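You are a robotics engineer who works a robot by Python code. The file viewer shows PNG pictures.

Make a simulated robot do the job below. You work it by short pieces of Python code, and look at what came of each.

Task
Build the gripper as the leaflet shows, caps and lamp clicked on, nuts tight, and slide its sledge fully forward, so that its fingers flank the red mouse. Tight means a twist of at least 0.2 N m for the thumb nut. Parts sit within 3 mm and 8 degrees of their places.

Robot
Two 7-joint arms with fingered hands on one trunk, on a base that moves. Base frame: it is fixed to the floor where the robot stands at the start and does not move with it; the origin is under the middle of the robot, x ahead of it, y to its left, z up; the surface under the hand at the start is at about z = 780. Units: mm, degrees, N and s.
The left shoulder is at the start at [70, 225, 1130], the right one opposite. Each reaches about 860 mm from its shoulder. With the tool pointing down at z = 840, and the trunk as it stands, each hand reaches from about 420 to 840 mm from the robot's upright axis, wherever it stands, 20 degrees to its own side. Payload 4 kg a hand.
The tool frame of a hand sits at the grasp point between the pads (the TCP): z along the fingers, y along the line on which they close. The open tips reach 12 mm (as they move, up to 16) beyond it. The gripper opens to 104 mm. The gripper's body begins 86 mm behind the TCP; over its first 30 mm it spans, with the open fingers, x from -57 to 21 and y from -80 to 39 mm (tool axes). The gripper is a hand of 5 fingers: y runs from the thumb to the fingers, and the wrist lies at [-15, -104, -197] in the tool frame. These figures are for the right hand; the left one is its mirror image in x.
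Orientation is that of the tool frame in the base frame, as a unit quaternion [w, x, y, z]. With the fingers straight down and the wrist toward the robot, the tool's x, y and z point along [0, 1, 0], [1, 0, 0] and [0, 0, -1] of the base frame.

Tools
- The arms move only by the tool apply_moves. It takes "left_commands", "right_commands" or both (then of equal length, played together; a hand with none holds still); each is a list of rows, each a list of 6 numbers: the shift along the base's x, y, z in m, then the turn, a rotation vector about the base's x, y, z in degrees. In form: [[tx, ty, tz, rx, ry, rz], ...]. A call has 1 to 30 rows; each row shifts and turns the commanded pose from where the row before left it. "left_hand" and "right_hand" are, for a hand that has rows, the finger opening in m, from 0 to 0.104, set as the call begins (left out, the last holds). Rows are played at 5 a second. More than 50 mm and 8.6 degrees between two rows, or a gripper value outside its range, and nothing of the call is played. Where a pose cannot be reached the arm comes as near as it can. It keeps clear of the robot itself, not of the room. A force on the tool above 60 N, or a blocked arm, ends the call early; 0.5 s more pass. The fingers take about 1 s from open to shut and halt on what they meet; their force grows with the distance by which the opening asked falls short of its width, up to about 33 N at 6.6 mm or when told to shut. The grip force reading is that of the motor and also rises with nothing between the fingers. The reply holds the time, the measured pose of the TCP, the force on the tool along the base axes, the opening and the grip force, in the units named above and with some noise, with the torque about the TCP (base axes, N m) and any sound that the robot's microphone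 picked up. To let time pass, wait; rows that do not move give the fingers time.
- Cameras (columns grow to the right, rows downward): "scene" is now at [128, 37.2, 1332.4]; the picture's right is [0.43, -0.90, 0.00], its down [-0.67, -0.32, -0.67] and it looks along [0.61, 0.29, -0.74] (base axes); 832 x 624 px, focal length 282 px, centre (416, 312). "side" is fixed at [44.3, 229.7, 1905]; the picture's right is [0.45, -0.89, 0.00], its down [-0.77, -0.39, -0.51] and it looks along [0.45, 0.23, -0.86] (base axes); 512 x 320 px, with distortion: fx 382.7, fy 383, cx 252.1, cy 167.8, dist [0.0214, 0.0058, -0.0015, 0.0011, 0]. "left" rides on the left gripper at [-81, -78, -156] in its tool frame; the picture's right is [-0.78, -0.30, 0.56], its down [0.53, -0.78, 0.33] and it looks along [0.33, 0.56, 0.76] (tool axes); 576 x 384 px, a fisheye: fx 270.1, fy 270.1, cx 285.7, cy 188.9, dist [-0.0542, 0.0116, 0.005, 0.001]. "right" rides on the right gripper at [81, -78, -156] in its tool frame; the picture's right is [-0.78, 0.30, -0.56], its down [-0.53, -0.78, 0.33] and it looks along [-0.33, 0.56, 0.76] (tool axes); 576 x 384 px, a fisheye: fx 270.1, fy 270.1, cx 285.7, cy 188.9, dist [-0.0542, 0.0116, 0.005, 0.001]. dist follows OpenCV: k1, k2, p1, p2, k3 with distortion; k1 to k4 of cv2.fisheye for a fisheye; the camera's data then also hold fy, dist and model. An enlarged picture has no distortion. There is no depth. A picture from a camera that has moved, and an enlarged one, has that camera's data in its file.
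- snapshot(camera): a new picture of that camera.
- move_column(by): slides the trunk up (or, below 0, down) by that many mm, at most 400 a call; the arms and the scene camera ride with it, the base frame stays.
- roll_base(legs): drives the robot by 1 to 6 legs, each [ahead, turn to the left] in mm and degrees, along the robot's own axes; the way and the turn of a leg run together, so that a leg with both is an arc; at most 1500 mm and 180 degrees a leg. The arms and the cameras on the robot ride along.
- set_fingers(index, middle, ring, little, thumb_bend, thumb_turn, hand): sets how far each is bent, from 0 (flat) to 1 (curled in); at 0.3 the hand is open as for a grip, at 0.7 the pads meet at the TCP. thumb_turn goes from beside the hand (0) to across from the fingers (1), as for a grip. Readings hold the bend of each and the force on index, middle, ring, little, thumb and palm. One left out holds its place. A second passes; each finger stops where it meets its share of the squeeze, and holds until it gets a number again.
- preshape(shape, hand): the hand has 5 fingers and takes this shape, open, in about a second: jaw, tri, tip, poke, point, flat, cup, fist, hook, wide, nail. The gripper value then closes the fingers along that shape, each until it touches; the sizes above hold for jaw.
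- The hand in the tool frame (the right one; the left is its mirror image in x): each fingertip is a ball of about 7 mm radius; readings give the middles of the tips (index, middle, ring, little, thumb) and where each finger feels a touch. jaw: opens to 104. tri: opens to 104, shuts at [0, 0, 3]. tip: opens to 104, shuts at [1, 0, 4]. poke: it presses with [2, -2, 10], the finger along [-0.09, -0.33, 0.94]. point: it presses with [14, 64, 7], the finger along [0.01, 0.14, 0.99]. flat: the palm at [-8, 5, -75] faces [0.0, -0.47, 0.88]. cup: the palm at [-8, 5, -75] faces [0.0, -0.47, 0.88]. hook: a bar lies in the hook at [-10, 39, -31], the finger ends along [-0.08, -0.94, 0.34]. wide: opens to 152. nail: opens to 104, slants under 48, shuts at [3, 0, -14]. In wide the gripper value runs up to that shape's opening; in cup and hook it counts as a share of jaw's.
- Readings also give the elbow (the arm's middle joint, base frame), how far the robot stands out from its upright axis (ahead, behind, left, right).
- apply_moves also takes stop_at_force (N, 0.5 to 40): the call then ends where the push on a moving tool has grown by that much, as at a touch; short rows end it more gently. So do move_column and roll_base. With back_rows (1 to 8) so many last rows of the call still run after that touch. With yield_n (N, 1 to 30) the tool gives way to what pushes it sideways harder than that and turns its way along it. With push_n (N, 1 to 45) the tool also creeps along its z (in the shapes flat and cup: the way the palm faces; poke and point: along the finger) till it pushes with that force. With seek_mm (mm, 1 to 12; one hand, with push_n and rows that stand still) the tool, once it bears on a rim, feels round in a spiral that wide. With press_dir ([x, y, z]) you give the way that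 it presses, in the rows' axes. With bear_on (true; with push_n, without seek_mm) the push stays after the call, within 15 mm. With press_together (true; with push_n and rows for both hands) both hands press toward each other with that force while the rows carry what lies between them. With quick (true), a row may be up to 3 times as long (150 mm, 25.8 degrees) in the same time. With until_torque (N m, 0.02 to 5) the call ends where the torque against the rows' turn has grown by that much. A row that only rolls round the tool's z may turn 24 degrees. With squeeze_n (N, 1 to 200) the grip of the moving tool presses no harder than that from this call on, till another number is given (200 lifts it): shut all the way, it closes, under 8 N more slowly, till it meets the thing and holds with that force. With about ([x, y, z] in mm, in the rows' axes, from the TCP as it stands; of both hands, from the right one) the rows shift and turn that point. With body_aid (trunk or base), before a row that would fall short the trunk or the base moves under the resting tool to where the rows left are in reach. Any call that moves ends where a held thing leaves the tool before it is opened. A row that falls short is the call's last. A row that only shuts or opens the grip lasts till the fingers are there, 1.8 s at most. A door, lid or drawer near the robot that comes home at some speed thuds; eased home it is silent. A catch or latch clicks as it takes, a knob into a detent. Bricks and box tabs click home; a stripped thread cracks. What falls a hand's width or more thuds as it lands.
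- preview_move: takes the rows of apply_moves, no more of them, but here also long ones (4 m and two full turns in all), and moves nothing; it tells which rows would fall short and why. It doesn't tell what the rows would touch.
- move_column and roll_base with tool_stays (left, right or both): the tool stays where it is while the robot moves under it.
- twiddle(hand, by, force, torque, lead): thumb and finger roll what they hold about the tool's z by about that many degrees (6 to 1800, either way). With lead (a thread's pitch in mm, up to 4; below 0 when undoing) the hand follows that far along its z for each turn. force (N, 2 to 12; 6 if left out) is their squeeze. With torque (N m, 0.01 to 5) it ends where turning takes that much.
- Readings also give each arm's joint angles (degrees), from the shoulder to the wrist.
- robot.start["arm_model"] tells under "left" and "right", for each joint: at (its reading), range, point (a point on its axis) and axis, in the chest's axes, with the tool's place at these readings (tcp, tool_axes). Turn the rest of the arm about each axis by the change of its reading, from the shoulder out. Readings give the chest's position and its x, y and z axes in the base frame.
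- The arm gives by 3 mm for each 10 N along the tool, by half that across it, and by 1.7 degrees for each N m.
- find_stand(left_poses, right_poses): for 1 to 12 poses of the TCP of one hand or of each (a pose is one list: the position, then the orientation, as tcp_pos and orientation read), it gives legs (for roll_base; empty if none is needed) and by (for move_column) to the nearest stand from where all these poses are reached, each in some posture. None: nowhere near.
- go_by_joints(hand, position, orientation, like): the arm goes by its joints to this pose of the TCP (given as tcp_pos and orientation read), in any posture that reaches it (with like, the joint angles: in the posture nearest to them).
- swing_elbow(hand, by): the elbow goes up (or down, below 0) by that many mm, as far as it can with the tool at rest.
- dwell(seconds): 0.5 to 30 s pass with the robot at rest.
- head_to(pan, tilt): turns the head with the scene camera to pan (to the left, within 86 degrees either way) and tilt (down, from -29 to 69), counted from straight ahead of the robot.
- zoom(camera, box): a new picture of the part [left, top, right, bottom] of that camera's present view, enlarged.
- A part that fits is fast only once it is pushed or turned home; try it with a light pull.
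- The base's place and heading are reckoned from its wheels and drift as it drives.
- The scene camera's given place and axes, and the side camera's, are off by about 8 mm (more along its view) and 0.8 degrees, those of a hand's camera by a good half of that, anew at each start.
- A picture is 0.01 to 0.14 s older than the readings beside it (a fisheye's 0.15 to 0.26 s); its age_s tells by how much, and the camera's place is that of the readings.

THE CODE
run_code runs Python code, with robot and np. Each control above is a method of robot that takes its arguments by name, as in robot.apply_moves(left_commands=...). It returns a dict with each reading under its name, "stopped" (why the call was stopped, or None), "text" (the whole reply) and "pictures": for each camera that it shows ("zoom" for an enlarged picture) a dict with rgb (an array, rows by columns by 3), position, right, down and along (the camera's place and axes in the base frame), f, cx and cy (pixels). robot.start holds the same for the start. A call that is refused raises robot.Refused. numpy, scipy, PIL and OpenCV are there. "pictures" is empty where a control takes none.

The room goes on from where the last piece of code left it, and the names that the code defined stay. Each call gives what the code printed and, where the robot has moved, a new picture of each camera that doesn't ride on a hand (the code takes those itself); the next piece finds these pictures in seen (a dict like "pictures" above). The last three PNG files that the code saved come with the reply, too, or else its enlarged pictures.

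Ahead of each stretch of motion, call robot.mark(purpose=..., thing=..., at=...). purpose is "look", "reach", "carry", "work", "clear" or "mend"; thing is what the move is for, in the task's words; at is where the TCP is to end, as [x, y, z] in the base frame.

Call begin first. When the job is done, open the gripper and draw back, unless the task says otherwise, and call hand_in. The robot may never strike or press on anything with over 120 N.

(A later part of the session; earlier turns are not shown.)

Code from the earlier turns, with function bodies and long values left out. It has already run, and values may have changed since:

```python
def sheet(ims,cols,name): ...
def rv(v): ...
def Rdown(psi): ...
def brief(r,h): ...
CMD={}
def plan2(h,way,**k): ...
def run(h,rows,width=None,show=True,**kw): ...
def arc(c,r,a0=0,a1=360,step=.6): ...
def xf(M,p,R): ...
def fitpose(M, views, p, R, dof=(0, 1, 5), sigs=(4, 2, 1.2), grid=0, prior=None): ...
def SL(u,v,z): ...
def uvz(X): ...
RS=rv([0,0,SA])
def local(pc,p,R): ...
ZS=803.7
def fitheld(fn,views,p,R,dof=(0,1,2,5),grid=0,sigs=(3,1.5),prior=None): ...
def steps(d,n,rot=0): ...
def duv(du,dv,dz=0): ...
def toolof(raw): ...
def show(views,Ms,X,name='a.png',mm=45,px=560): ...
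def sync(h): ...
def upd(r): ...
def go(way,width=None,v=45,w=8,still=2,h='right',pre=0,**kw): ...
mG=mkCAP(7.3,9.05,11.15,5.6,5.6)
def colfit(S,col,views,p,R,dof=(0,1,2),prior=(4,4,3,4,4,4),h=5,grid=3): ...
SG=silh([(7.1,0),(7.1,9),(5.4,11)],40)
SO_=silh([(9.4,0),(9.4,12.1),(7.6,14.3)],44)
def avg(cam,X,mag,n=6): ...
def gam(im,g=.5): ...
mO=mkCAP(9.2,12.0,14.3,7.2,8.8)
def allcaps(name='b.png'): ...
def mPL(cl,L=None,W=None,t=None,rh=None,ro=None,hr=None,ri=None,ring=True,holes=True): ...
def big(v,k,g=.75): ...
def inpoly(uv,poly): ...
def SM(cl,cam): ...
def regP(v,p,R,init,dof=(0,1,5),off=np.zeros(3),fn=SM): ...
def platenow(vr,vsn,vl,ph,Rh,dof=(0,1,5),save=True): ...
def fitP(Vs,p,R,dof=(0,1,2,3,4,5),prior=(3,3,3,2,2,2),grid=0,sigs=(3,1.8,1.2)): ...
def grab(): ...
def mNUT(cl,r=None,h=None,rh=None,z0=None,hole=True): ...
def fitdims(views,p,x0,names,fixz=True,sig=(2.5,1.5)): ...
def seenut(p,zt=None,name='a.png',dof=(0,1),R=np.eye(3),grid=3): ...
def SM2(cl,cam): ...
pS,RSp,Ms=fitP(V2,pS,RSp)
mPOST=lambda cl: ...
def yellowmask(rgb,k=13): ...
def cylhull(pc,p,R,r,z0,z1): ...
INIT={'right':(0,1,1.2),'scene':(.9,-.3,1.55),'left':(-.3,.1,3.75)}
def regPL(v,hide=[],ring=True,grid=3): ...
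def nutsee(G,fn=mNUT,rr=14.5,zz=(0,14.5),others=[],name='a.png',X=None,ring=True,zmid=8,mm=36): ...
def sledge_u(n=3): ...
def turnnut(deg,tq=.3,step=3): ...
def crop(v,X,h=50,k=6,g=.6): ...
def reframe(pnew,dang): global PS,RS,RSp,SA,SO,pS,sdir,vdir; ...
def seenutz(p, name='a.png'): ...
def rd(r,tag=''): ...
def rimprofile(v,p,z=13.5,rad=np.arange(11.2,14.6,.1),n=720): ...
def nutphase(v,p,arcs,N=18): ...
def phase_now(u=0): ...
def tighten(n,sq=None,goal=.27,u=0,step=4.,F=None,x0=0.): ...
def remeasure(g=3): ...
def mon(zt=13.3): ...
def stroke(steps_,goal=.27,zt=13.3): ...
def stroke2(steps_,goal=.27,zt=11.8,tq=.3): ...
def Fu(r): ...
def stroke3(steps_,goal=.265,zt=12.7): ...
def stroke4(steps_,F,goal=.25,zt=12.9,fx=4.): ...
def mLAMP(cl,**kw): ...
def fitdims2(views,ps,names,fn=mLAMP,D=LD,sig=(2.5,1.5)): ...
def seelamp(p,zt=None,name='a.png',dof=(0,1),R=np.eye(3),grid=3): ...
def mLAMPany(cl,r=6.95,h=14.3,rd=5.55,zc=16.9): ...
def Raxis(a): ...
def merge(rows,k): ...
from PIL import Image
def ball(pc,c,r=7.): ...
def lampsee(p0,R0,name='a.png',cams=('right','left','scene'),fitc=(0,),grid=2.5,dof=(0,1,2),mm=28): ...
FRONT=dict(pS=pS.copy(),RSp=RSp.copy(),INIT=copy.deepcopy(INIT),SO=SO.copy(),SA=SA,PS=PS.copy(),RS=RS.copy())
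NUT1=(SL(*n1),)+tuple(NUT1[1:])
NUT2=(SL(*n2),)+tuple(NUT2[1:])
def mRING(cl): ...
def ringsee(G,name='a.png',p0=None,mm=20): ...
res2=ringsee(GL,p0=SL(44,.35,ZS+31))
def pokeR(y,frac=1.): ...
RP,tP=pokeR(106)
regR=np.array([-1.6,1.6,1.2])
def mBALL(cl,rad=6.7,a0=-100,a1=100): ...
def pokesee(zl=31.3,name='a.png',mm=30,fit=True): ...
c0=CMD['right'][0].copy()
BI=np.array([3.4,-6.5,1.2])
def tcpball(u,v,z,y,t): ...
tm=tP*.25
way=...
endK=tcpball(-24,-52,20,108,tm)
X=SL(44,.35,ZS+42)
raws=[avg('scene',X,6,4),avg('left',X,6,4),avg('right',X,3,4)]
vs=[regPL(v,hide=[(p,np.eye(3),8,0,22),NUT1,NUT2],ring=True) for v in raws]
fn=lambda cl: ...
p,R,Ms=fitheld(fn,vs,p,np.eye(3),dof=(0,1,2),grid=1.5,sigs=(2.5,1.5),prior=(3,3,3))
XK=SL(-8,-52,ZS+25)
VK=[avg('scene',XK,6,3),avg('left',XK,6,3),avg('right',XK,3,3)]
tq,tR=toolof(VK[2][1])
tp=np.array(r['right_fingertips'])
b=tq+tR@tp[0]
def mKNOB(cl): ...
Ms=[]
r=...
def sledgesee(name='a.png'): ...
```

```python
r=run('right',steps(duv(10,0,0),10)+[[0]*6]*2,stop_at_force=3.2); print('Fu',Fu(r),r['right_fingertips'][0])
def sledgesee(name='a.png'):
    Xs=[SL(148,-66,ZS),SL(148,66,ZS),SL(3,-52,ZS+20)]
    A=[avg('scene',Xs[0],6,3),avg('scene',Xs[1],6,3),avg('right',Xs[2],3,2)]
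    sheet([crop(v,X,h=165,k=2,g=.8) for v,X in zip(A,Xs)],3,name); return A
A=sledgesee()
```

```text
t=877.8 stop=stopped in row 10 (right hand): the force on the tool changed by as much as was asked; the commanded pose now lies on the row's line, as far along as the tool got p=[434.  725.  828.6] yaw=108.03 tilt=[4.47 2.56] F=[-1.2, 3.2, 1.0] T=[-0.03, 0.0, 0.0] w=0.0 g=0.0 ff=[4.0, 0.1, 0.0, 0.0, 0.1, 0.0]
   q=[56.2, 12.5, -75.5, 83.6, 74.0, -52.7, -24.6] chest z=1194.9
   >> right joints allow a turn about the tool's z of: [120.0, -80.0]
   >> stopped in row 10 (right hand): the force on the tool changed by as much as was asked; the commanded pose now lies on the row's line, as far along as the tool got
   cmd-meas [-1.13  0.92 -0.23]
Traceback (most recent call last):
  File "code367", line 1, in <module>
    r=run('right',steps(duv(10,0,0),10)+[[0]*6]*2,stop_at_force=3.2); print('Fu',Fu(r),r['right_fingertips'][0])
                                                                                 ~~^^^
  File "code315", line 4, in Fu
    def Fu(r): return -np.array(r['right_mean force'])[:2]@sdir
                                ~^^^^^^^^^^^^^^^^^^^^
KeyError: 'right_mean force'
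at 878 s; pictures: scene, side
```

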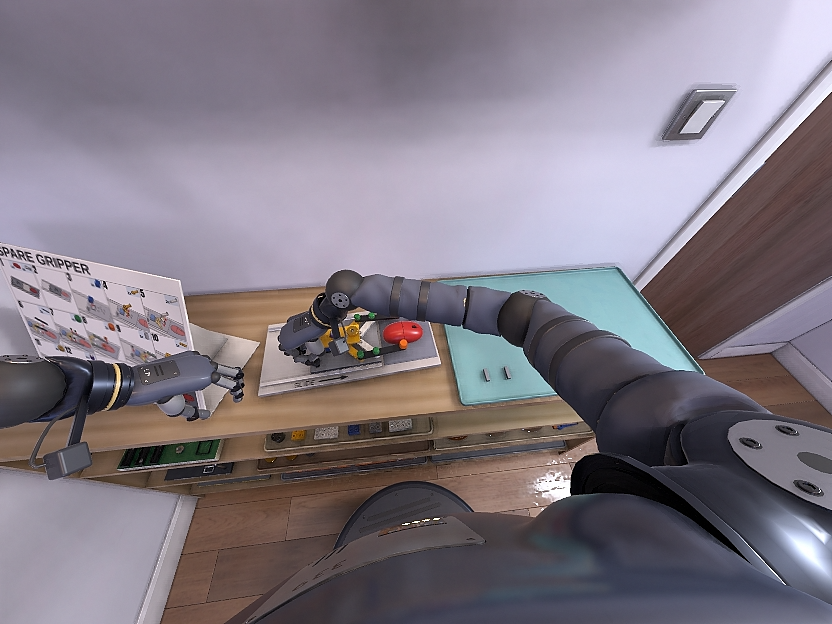

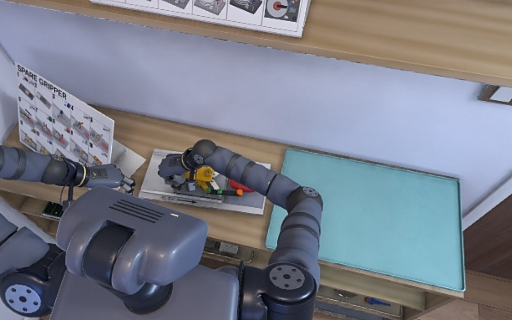

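```python
print(r['right_fingertips'][0])
def sledgesee(name='a.png'):
    Xs=[SL(148,-66,ZS),SL(148,66,ZS),SL(10,-52,ZS+20)]
    A=[avg('scene',Xs[0],6,3),avg('scene',Xs[1],6,3),avg('right',Xs[2],3,2)]
    sheet([crop(v,X,h=165,k=2,g=.8) for v,X in zip(A,Xs)],3,name); return A
A=sledgesee()
v=avg('scene',SL(140,-20,ZS+10),5,3); Image.fromarray(gam(v[1]['rgb'],.8)).resize((1248,936),Image.BICUBIC).save('b.png')
```

```text
[3.1, -2.0, 2.9]
at 878 s; pictures: a.png, b.png
```

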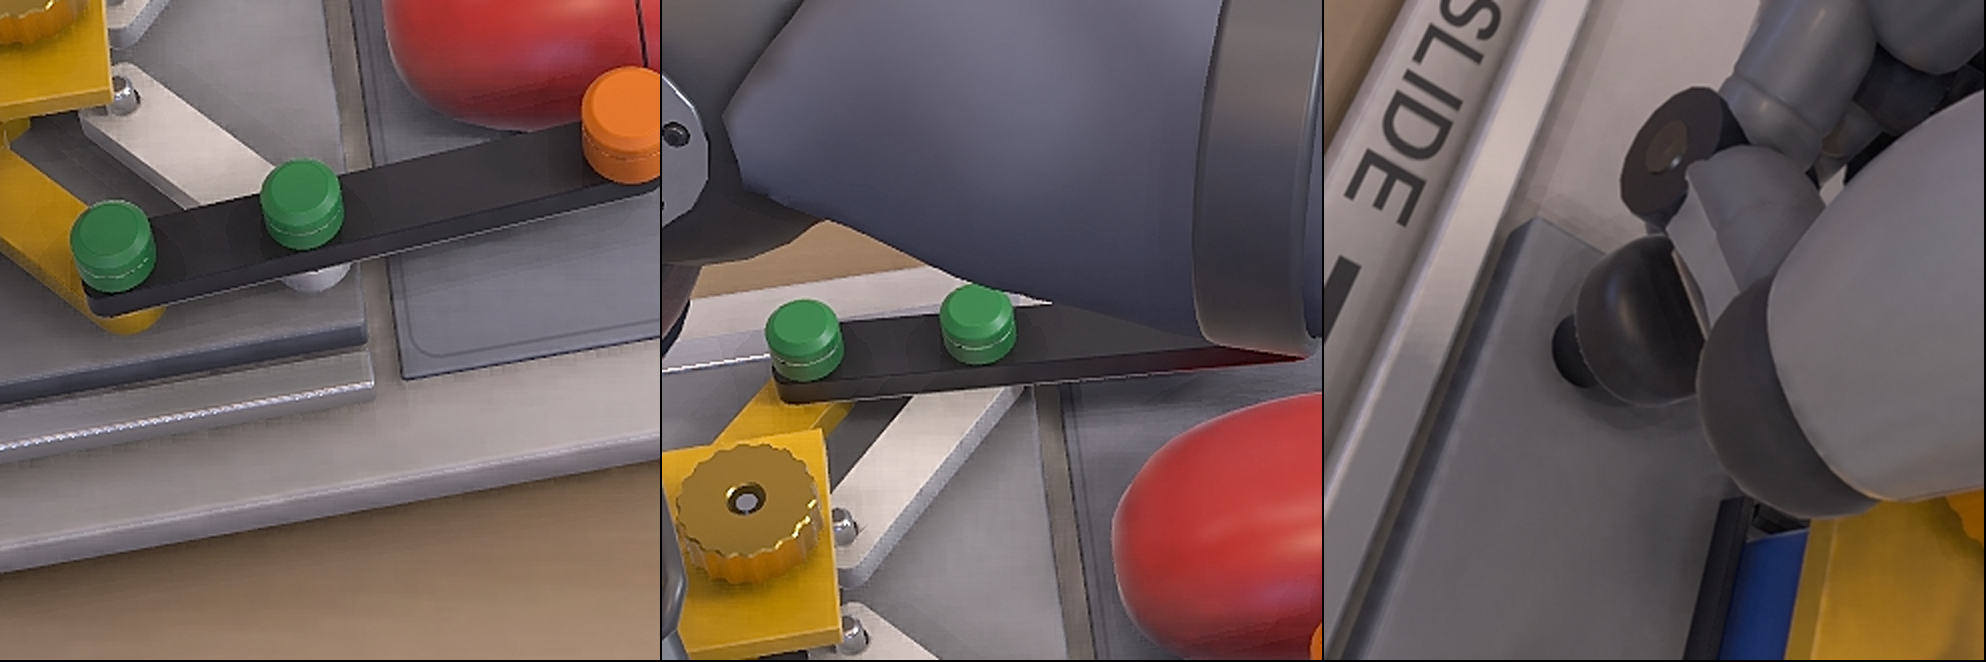

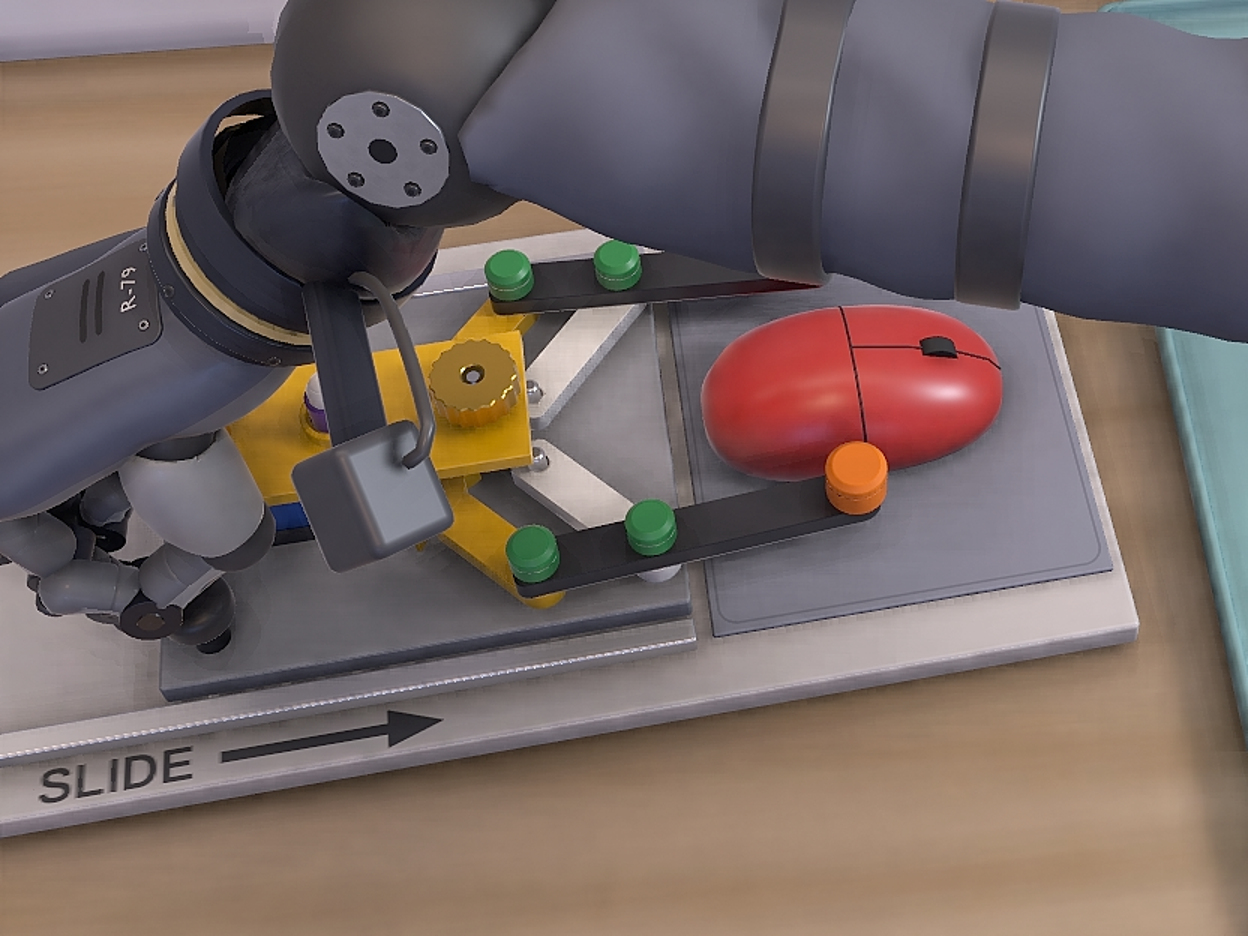

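```python
def platenow(g=14):
    sN=avg('scene',SL(90,-15,ZS+20),6,3)
    M=mPL(local(sN[0],pS,RSp),ring=False); M=M[M[:,0]>28]
    p,R=fitpose(M,[sN],pS+INIT['scene']+duv(11,0,0),RSp,dof=(0,1),grid=5,sigs=(2.5,1.5))
    show([sN],[xf(M,p,R)],SL(100,-10,ZS+25),mm=70,px=900,name='a.png')
    q=p-INIT['scene']; print('plate',uvz(q)-uvz(pS),'old front stop',uvz(FRONT['pS']+np.array(FRONT['INIT']['scene'])-INIT['scene'])-uvz(pS)); return sN
sA=platenow()
```

```text
plate [ 6.45 -3.53  0.  ] old front stop [11.46 -0.68  0.  ]
at 878 s; pictures: a.png
```

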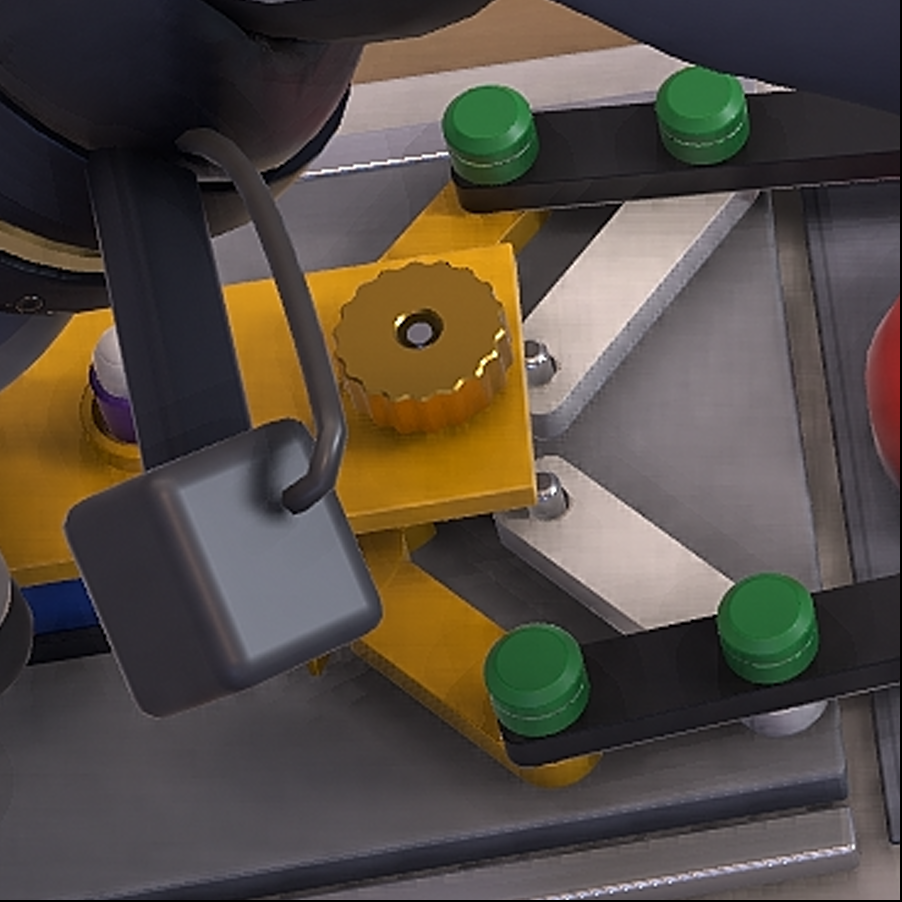

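```python
def platenow(sel=lambda M:M[:,0]<-20):
    sN=avg('scene',SL(90,-15,ZS+20),6,3)
    M=mPL(local(sN[0],pS,RSp),ring=False); M=M[sel(M)]
    p,R=fitpose(M,[sN],pS+INIT['scene']+duv(11.5,-.5,0),RSp,dof=(0,1),grid=4,sigs=(2.5,1.5))
    show([sN],[xf(M,p,R)],SL(100,-10,ZS+25),mm=70,px=900,name='a.png')
    q=p-INIT['scene']; print(len(M),'plate',uvz(q)-uvz(pS),'old front stop',uvz(FRONT['pS']+np.array(FRONT['INIT']['scene'])-INIT['scene'])-uvz(pS)); return sN
sA=platenow()
```

```text
197 plate [12.01  0.04  0.  ] old front stop [11.46 -0.68  0.  ]
at 878 s; pictures: a.png
```

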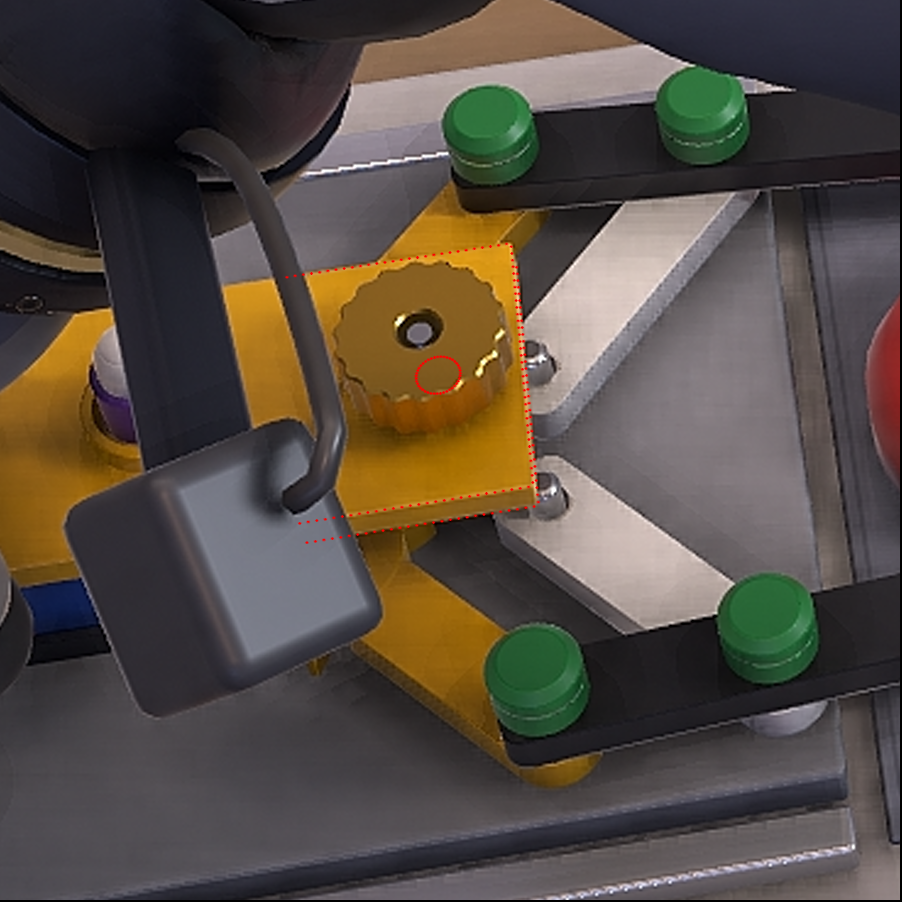

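```python
sync('right'); c0=CMD['right'][0].copy()
endC=SL(290,-110,950)
way=[(c0+duv(-11,0,2),108,tm),(c0+duv(-14,-3,35),108,tm),(c0+duv(10,-25,100),105,tm*.5),(SL(150,-100,950),92,np.zeros(3)),(endC,75,np.zeros(3))]
robot.mark(purpose='clear',thing='sledge',at=[float(x) for x in endC])
rows=plan2('right',way[:1],v=6,w=8); 
pv=robot.preview_move(right_commands=plan2('right',way,v=35,w=8))['text']; print(pv)
if 'fall short' not in pv:
    r=go(way[:2],v=9,w=8,still=0)
    r=go(way[2:],v=35,w=8,still=1)
    r=upd(robot.preshape(shape='jaw',hand='right')); r=upd(robot.dwell(seconds=1.5)); brief(r,'right')
```

```text
every row is in reach
right fingertips at the last pose, as now bent (base frame): [[469.0, 422.0, 946.0], [480.0, 417.0, 995.0], [495.0, 410.0, 1004.0], [506.0, 405.0, 1010.0], [459.0, 436.0, 985.0]]
rows 6 wall 194
t=879.4 stop=None p=[428.6 736.  862.5] yaw=108.03 tilt=[3.9  2.48] F=[-1.2, 1.1, -0.2] T=[-0.01, 0.01, -0.02] w=0.0 g=0.2 ff=[0.0, 0.0, 0.0, 0.0, 0.0, 0.0]
   q=[59.3, 10.8, -74.6, 85.1, 73.6, -56.2, -20.3] chest z=1195.0
   >> right joints allow a turn about the tool's z of: [120.0, -80.0]
   cmd-meas [-2.94  2.28  0.87]
rows 13 wall 198
t=882.3 stop=None p=[473.  420.9 949.9] yaw=75.07 tilt=[-0.37 -0.18] F=[0.0, 0.5, -0.5] T=[-0.02, 0.01, 0.0] w=0.0 g=0.1 ff=[0.0, 0.0, 0.0, 0.1, 0.1, 0.0]
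   q=[53.8, 69.7, -60.7, 135.8, 70.9, -58.8, 11.5] chest z=1194.8
   >> right joints allow a turn about the tool's z of: [30.0, -200.0]
   cmd-meas [-3.73  3.21  0.1 ]
t=885.1 stop=None p=[473.  420.8 949.9] yaw=75.18 tilt=[-0.27 -0.31] F=[-0.9, 0.4, 0.4] T=[0.01, 0.0, 0.01] w=104.0 g=0.0 ff=[0.1, 0.0, 0.0, 0.1, 0.0, 0.1]
   q=[53.8, 69.6, -60.7, 135.8, 70.9, -58.9, 11.5] chest z=1194.8
at 885 s; pictures: scene, side
```

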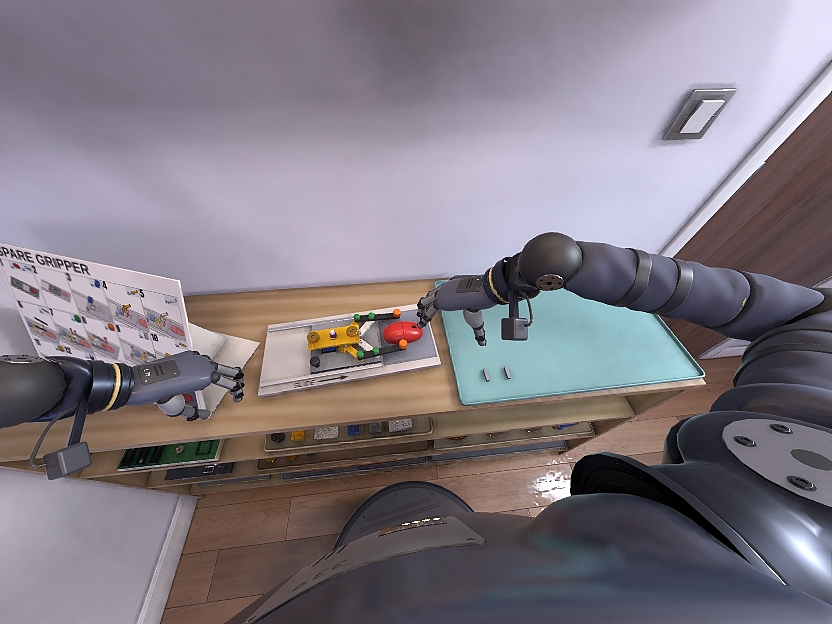

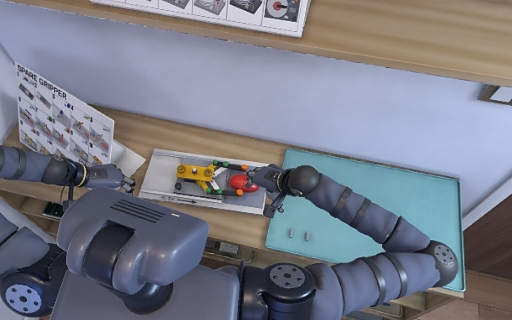

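```python
n1=uvz(NUT1[0]); n2=uvz(NUT2[0])
reframe(pS+duv(12,0,0),0); NUT1=(SL(*n1),)+tuple(NUT1[1:]); NUT2=(SL(*n2),)+tuple(NUT2[1:])
X=SL(44,.35,ZS+42); p=SL(43.8,.35,ZS+30.3)
raws=[avg('scene',X,6,5),avg('left',X,6,5)]
vs=[regPL(v,hide=[(p,np.eye(3),8,0,22),NUT1,NUT2],ring=True) for v in raws]; print('reg',[np.round(v[3],2) for v in vs])
fn=lambda cl:(lambda M:M[M[:,2]>5])(mLAMPany(cl))
p,R,Ms=fitheld(fn,vs,p,np.eye(3),dof=(0,1,2),grid=1.5,sigs=(2.5,1.5),prior=(3,3,3)); print('lamp',uvz(p)-[0,0,ZS])
# height only, on the ring's axis, before and now
for nm,VV in(('now',vs),('before snap',res2[3][1:])):
    c=SL(44,.35,ZS+30.5)-(duv(12,0,0) if nm!='now' else 0)
    q,_,_=fitheld(fn,VV,c,np.eye(3),dof=(2,),grid=0,sigs=(3,2,1.3)); print(nm,round(q[2]-ZS,2))
show([(v[0],dict(v[1],rgb=gam(v[1]['rgb'],.7)),v[2]) for v in vs],Ms,X,mm=26,px=800,name='a.png')
try: allcaps('b.png')
except Exception as e: print('allcaps',e)
v=avg('scene',SL(110,-10,ZS+10),5,3); Image.fromarray(gam(v[1]['rgb'],.8)).resize((1248,936),Image.BICUBIC).save('c.png')
```

```text
reg [array([0.03, 0.8 , 1.55]), array([-0.29,  4.2 ,  3.75])]
lamp [43.77  0.29 29.97]
now 29.83
before snap 30.88
[array([0.6 , 0.39, 1.55]), array([-1.75,  0.62,  3.75])]
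gF [98.78 56.95 14.  ] off nominal [0.68 2.65] axis [-0.13 -0.06] [7.26, 5.33]
lF [134.11  53.92  14.12] off nominal [0.01 2.62] axis [-0.09 -0.02] [10.29, 7.65]
gN [ 99.08 -54.04  19.46] off nominal [0.98 0.26] axis [-0.09 -0.1 ] [9.08, 191.05]
lN [134.61 -48.48  13.89] off nominal [0.51 2.82] axis [-0.07  0.08] [14.54, 11.59]
oF [198.64  50.18  13.56] off nominal [0.84 4.18] axis [-0.07 -0.02] [7.18, 5.85]
oN [199.01 -42.66  12.93] off nominal [1.21 3.34] axis [0.   0.04] [9.12, 7.98]
at 885 s; pictures: a.png, b.png, c.png
```

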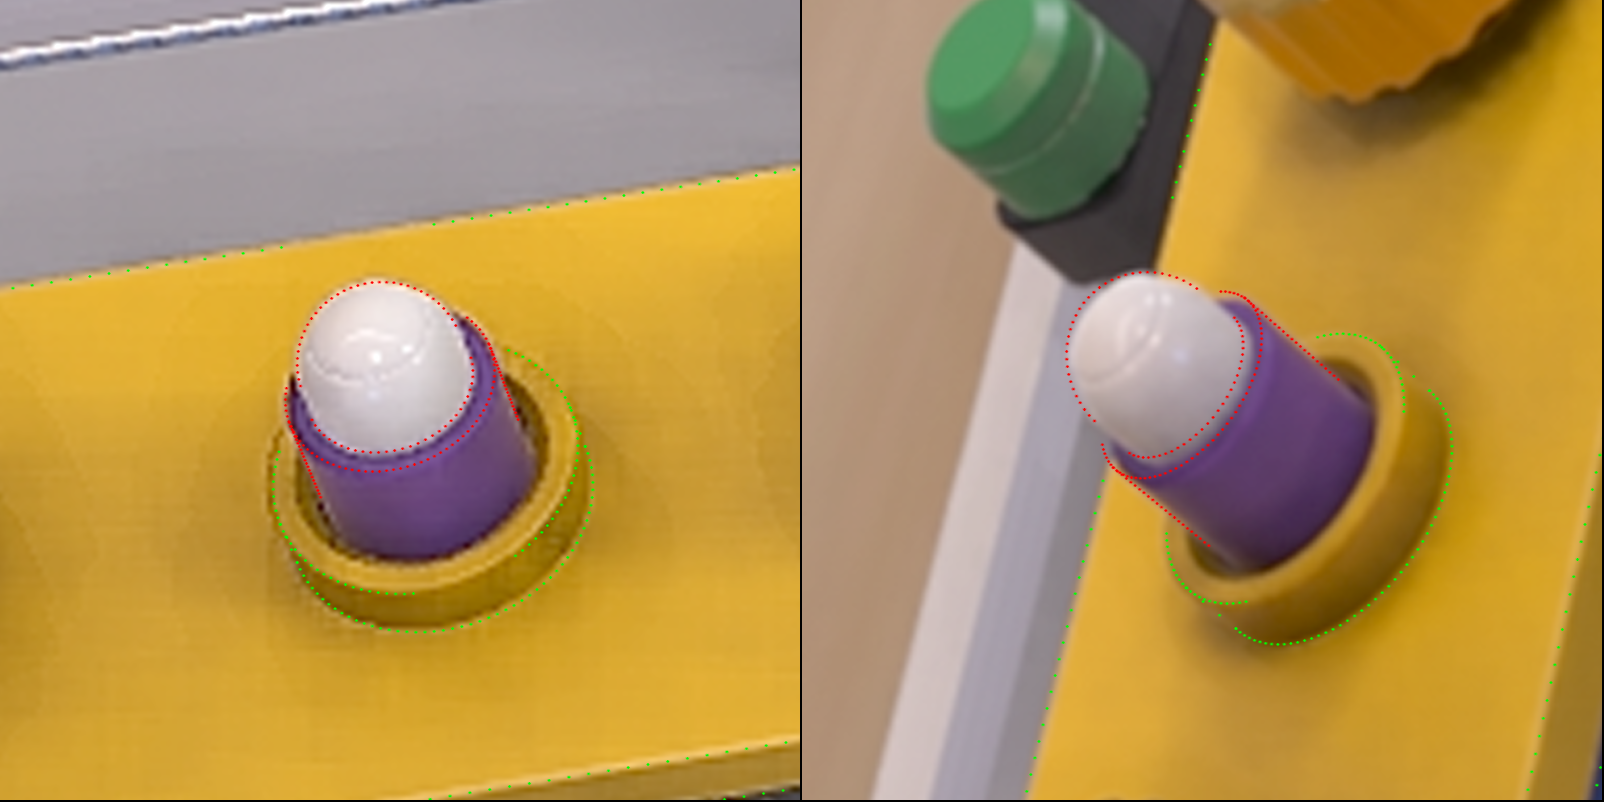

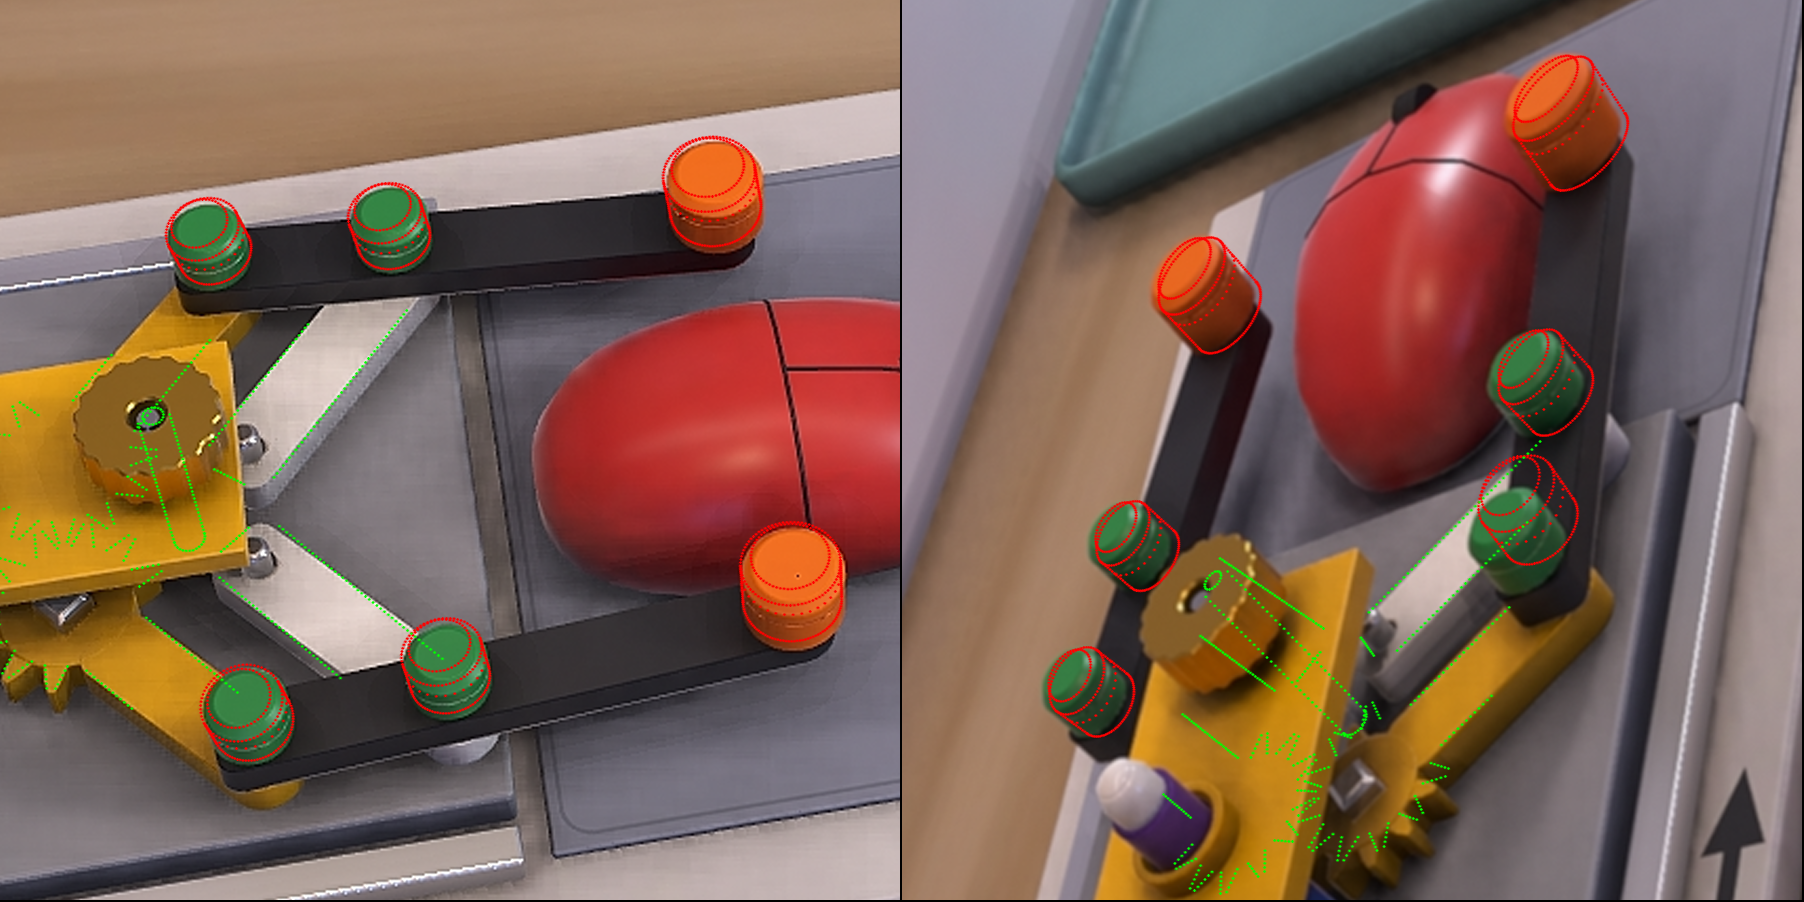

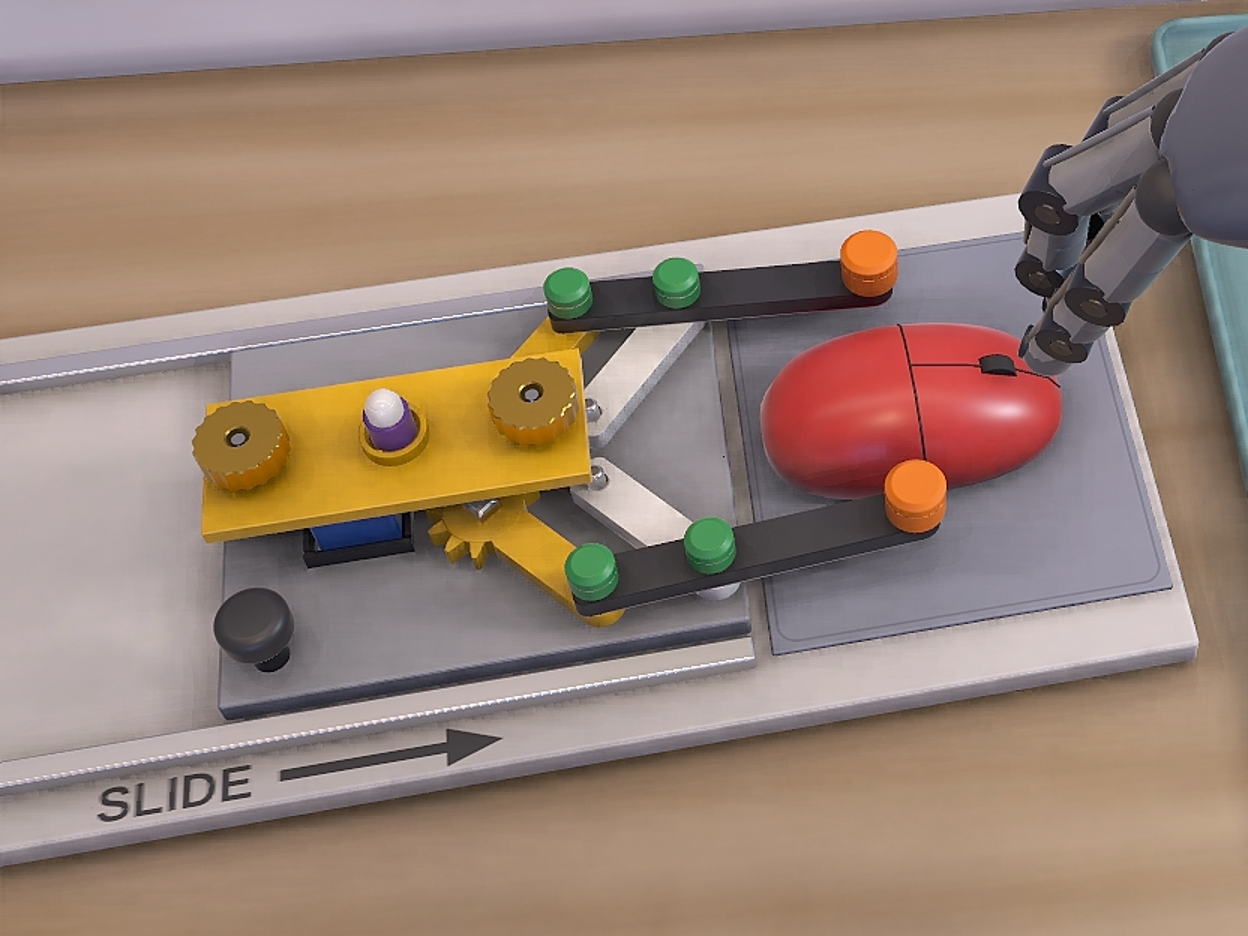

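```python
X=SL(120,0,ZS+16); INIT['left']=np.array([-.4,3.8,3.75]); pl_=SL(43.8,.3,ZS+30)
v2=[regPL(avg('scene',X,6,3),hide=[(pl_,np.eye(3),8,0,22),NUT1,NUT2]),regPL(avg('left',X,4.2,3),hide=[(pl_,np.eye(3),8,0,22),NUT1,NUT2])]; print([v[3] for v in v2]); Ms=[[],[]]
for k,nom in (('gF',(98.1,54.3)),('lF',(134.1,51.3)),('gN',(98.1,-54.3)),('lN',(134.1,-51.3)),('oF',(197.8,46)),('oN',(197.8,-46))):
    S,col,fn,h,z=(SO_,'orange',mO,7,15) if k[0]=='o' else (SG,'green',mG,5,16)
    q,Q,c=colfit(S,col,v2,SL(*nom,ZS+z),np.eye(3),dof=(0,1,2,3,4),prior=(4,4,4,4,4,4),grid=2,h=h); print(k,uvz(q)-[0,0,ZS],'off nominal',uvz(q)[:2]-nom,'axis',(RS.T@Q[:,2])[:2],c)
    for i in(0,1): Ms[i].append(xf(fn(local(v2[i][0],q,Q)),q,Q))
show(v2,[np.vstack(m) for m in Ms],SL(140,0,ZS+16),mm=85,px=900,name='a.png')
z1=robot.zoom(camera='scene',box=[0,235,200,385])['pictures']['zoom']['rgb']; Image.fromarray(z1).resize((1248,936),Image.BICUBIC).save('b.png')
```

```text
[array([0.  , 0.81, 1.55]), array([-0.5 ,  4.49,  3.75])]
gF [99.84 53.91 16.28] off nominal [ 1.74 -0.39] axis [-0.09 -0.09] [1.62, 1.13]
lF [135.23  51.17  16.19] off nominal [ 1.13 -0.13] axis [-0.06 -0.04] [2.85, 0.74]
gN [ 99.75 -53.51  16.15] off nominal [1.65 0.79] axis [-0.04  0.03] [2.0, 1.06]
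lN [135.56 -50.73  15.95] off nominal [1.46 0.57] axis [-0.05  0.03] [3.36, 0.68]
oF [199.09  47.81  15.21] off nominal [1.29 1.81] axis [ 0.01 -0.07] [0.4, 0.55]
oN [199.54 -44.58  14.65] off nominal [1.74 1.42] axis [0.01 0.02] [1.54, 0.67]
at 885 s; pictures: a.png, b.png
```

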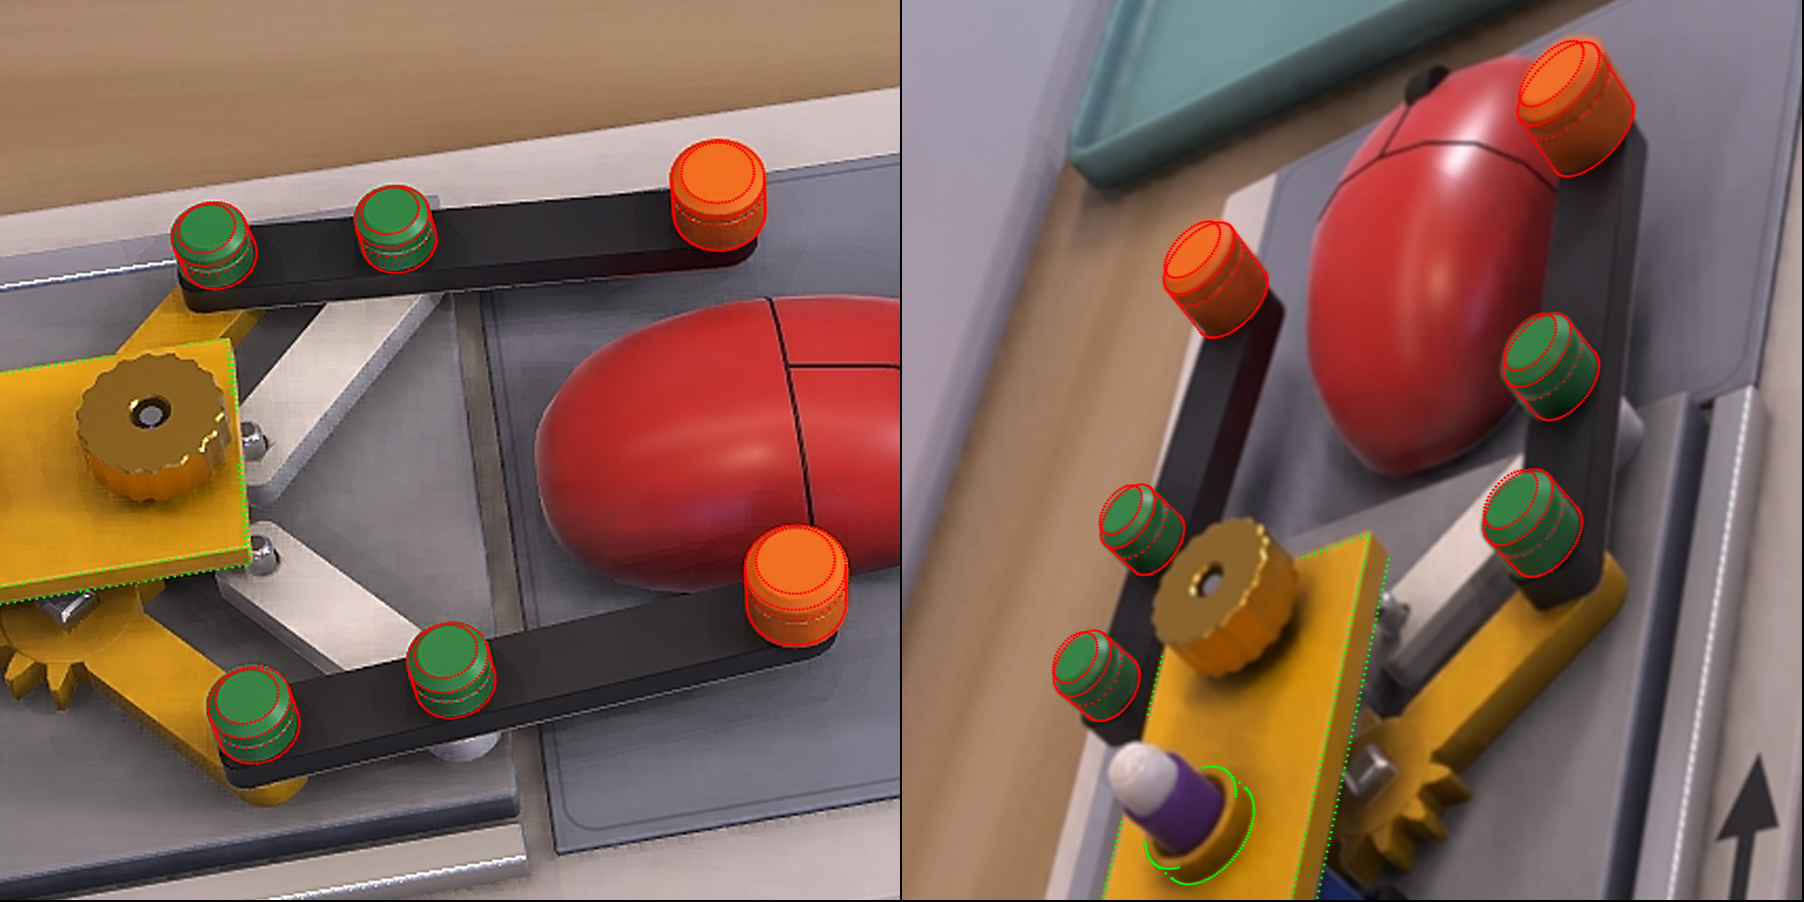

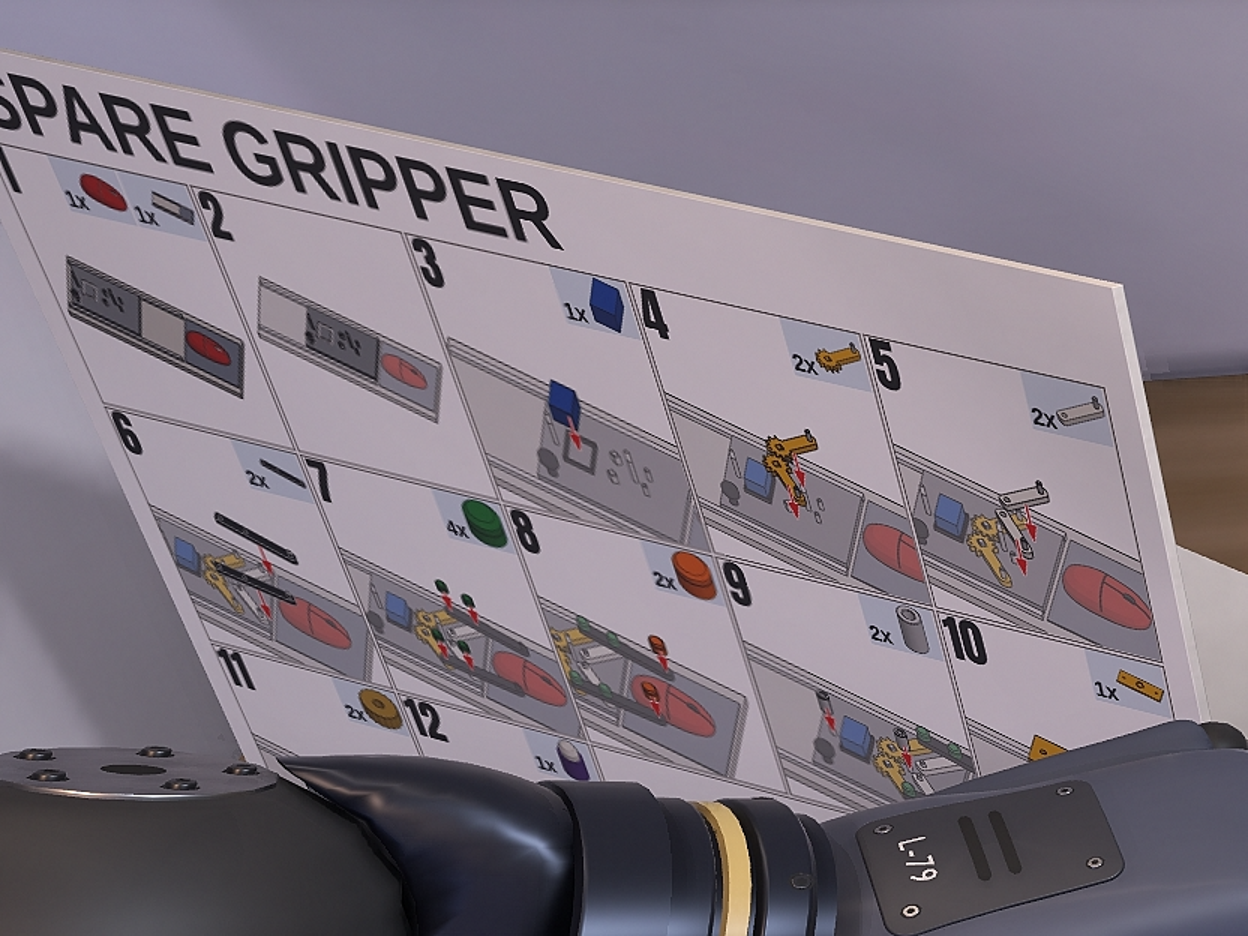

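```python
for h in('left','right'): print(h,r[h+'_tcp_pos'],r[h+'_gripper_width'],r[h+'_mean force'],r[h+'_finger forces'],r[h+'_shape'],uvz(np.array(r[h+'_tcp_pos']))-[0,0,ZS])
```

```text
left [299.7, 808.0, 905.5] 35.7 [0.06, -0.13, -0.07] [0.0, 0.0, 0.0, 0.0, 0.0, 0.0] tri [-139.62 -151.47  101.8 ]
right [473.0, 420.8, 949.9] 104.0 [-0.22, 0.24, 0.04] [0.1, 0.0, 0.0, 0.1, 0.0, 0.1] jaw [ 282.31 -107.48  146.2 ]
at 885 s; pictures: none, as the robot has not moved
```

Request:
hand_in()

```text
Handed in.
```

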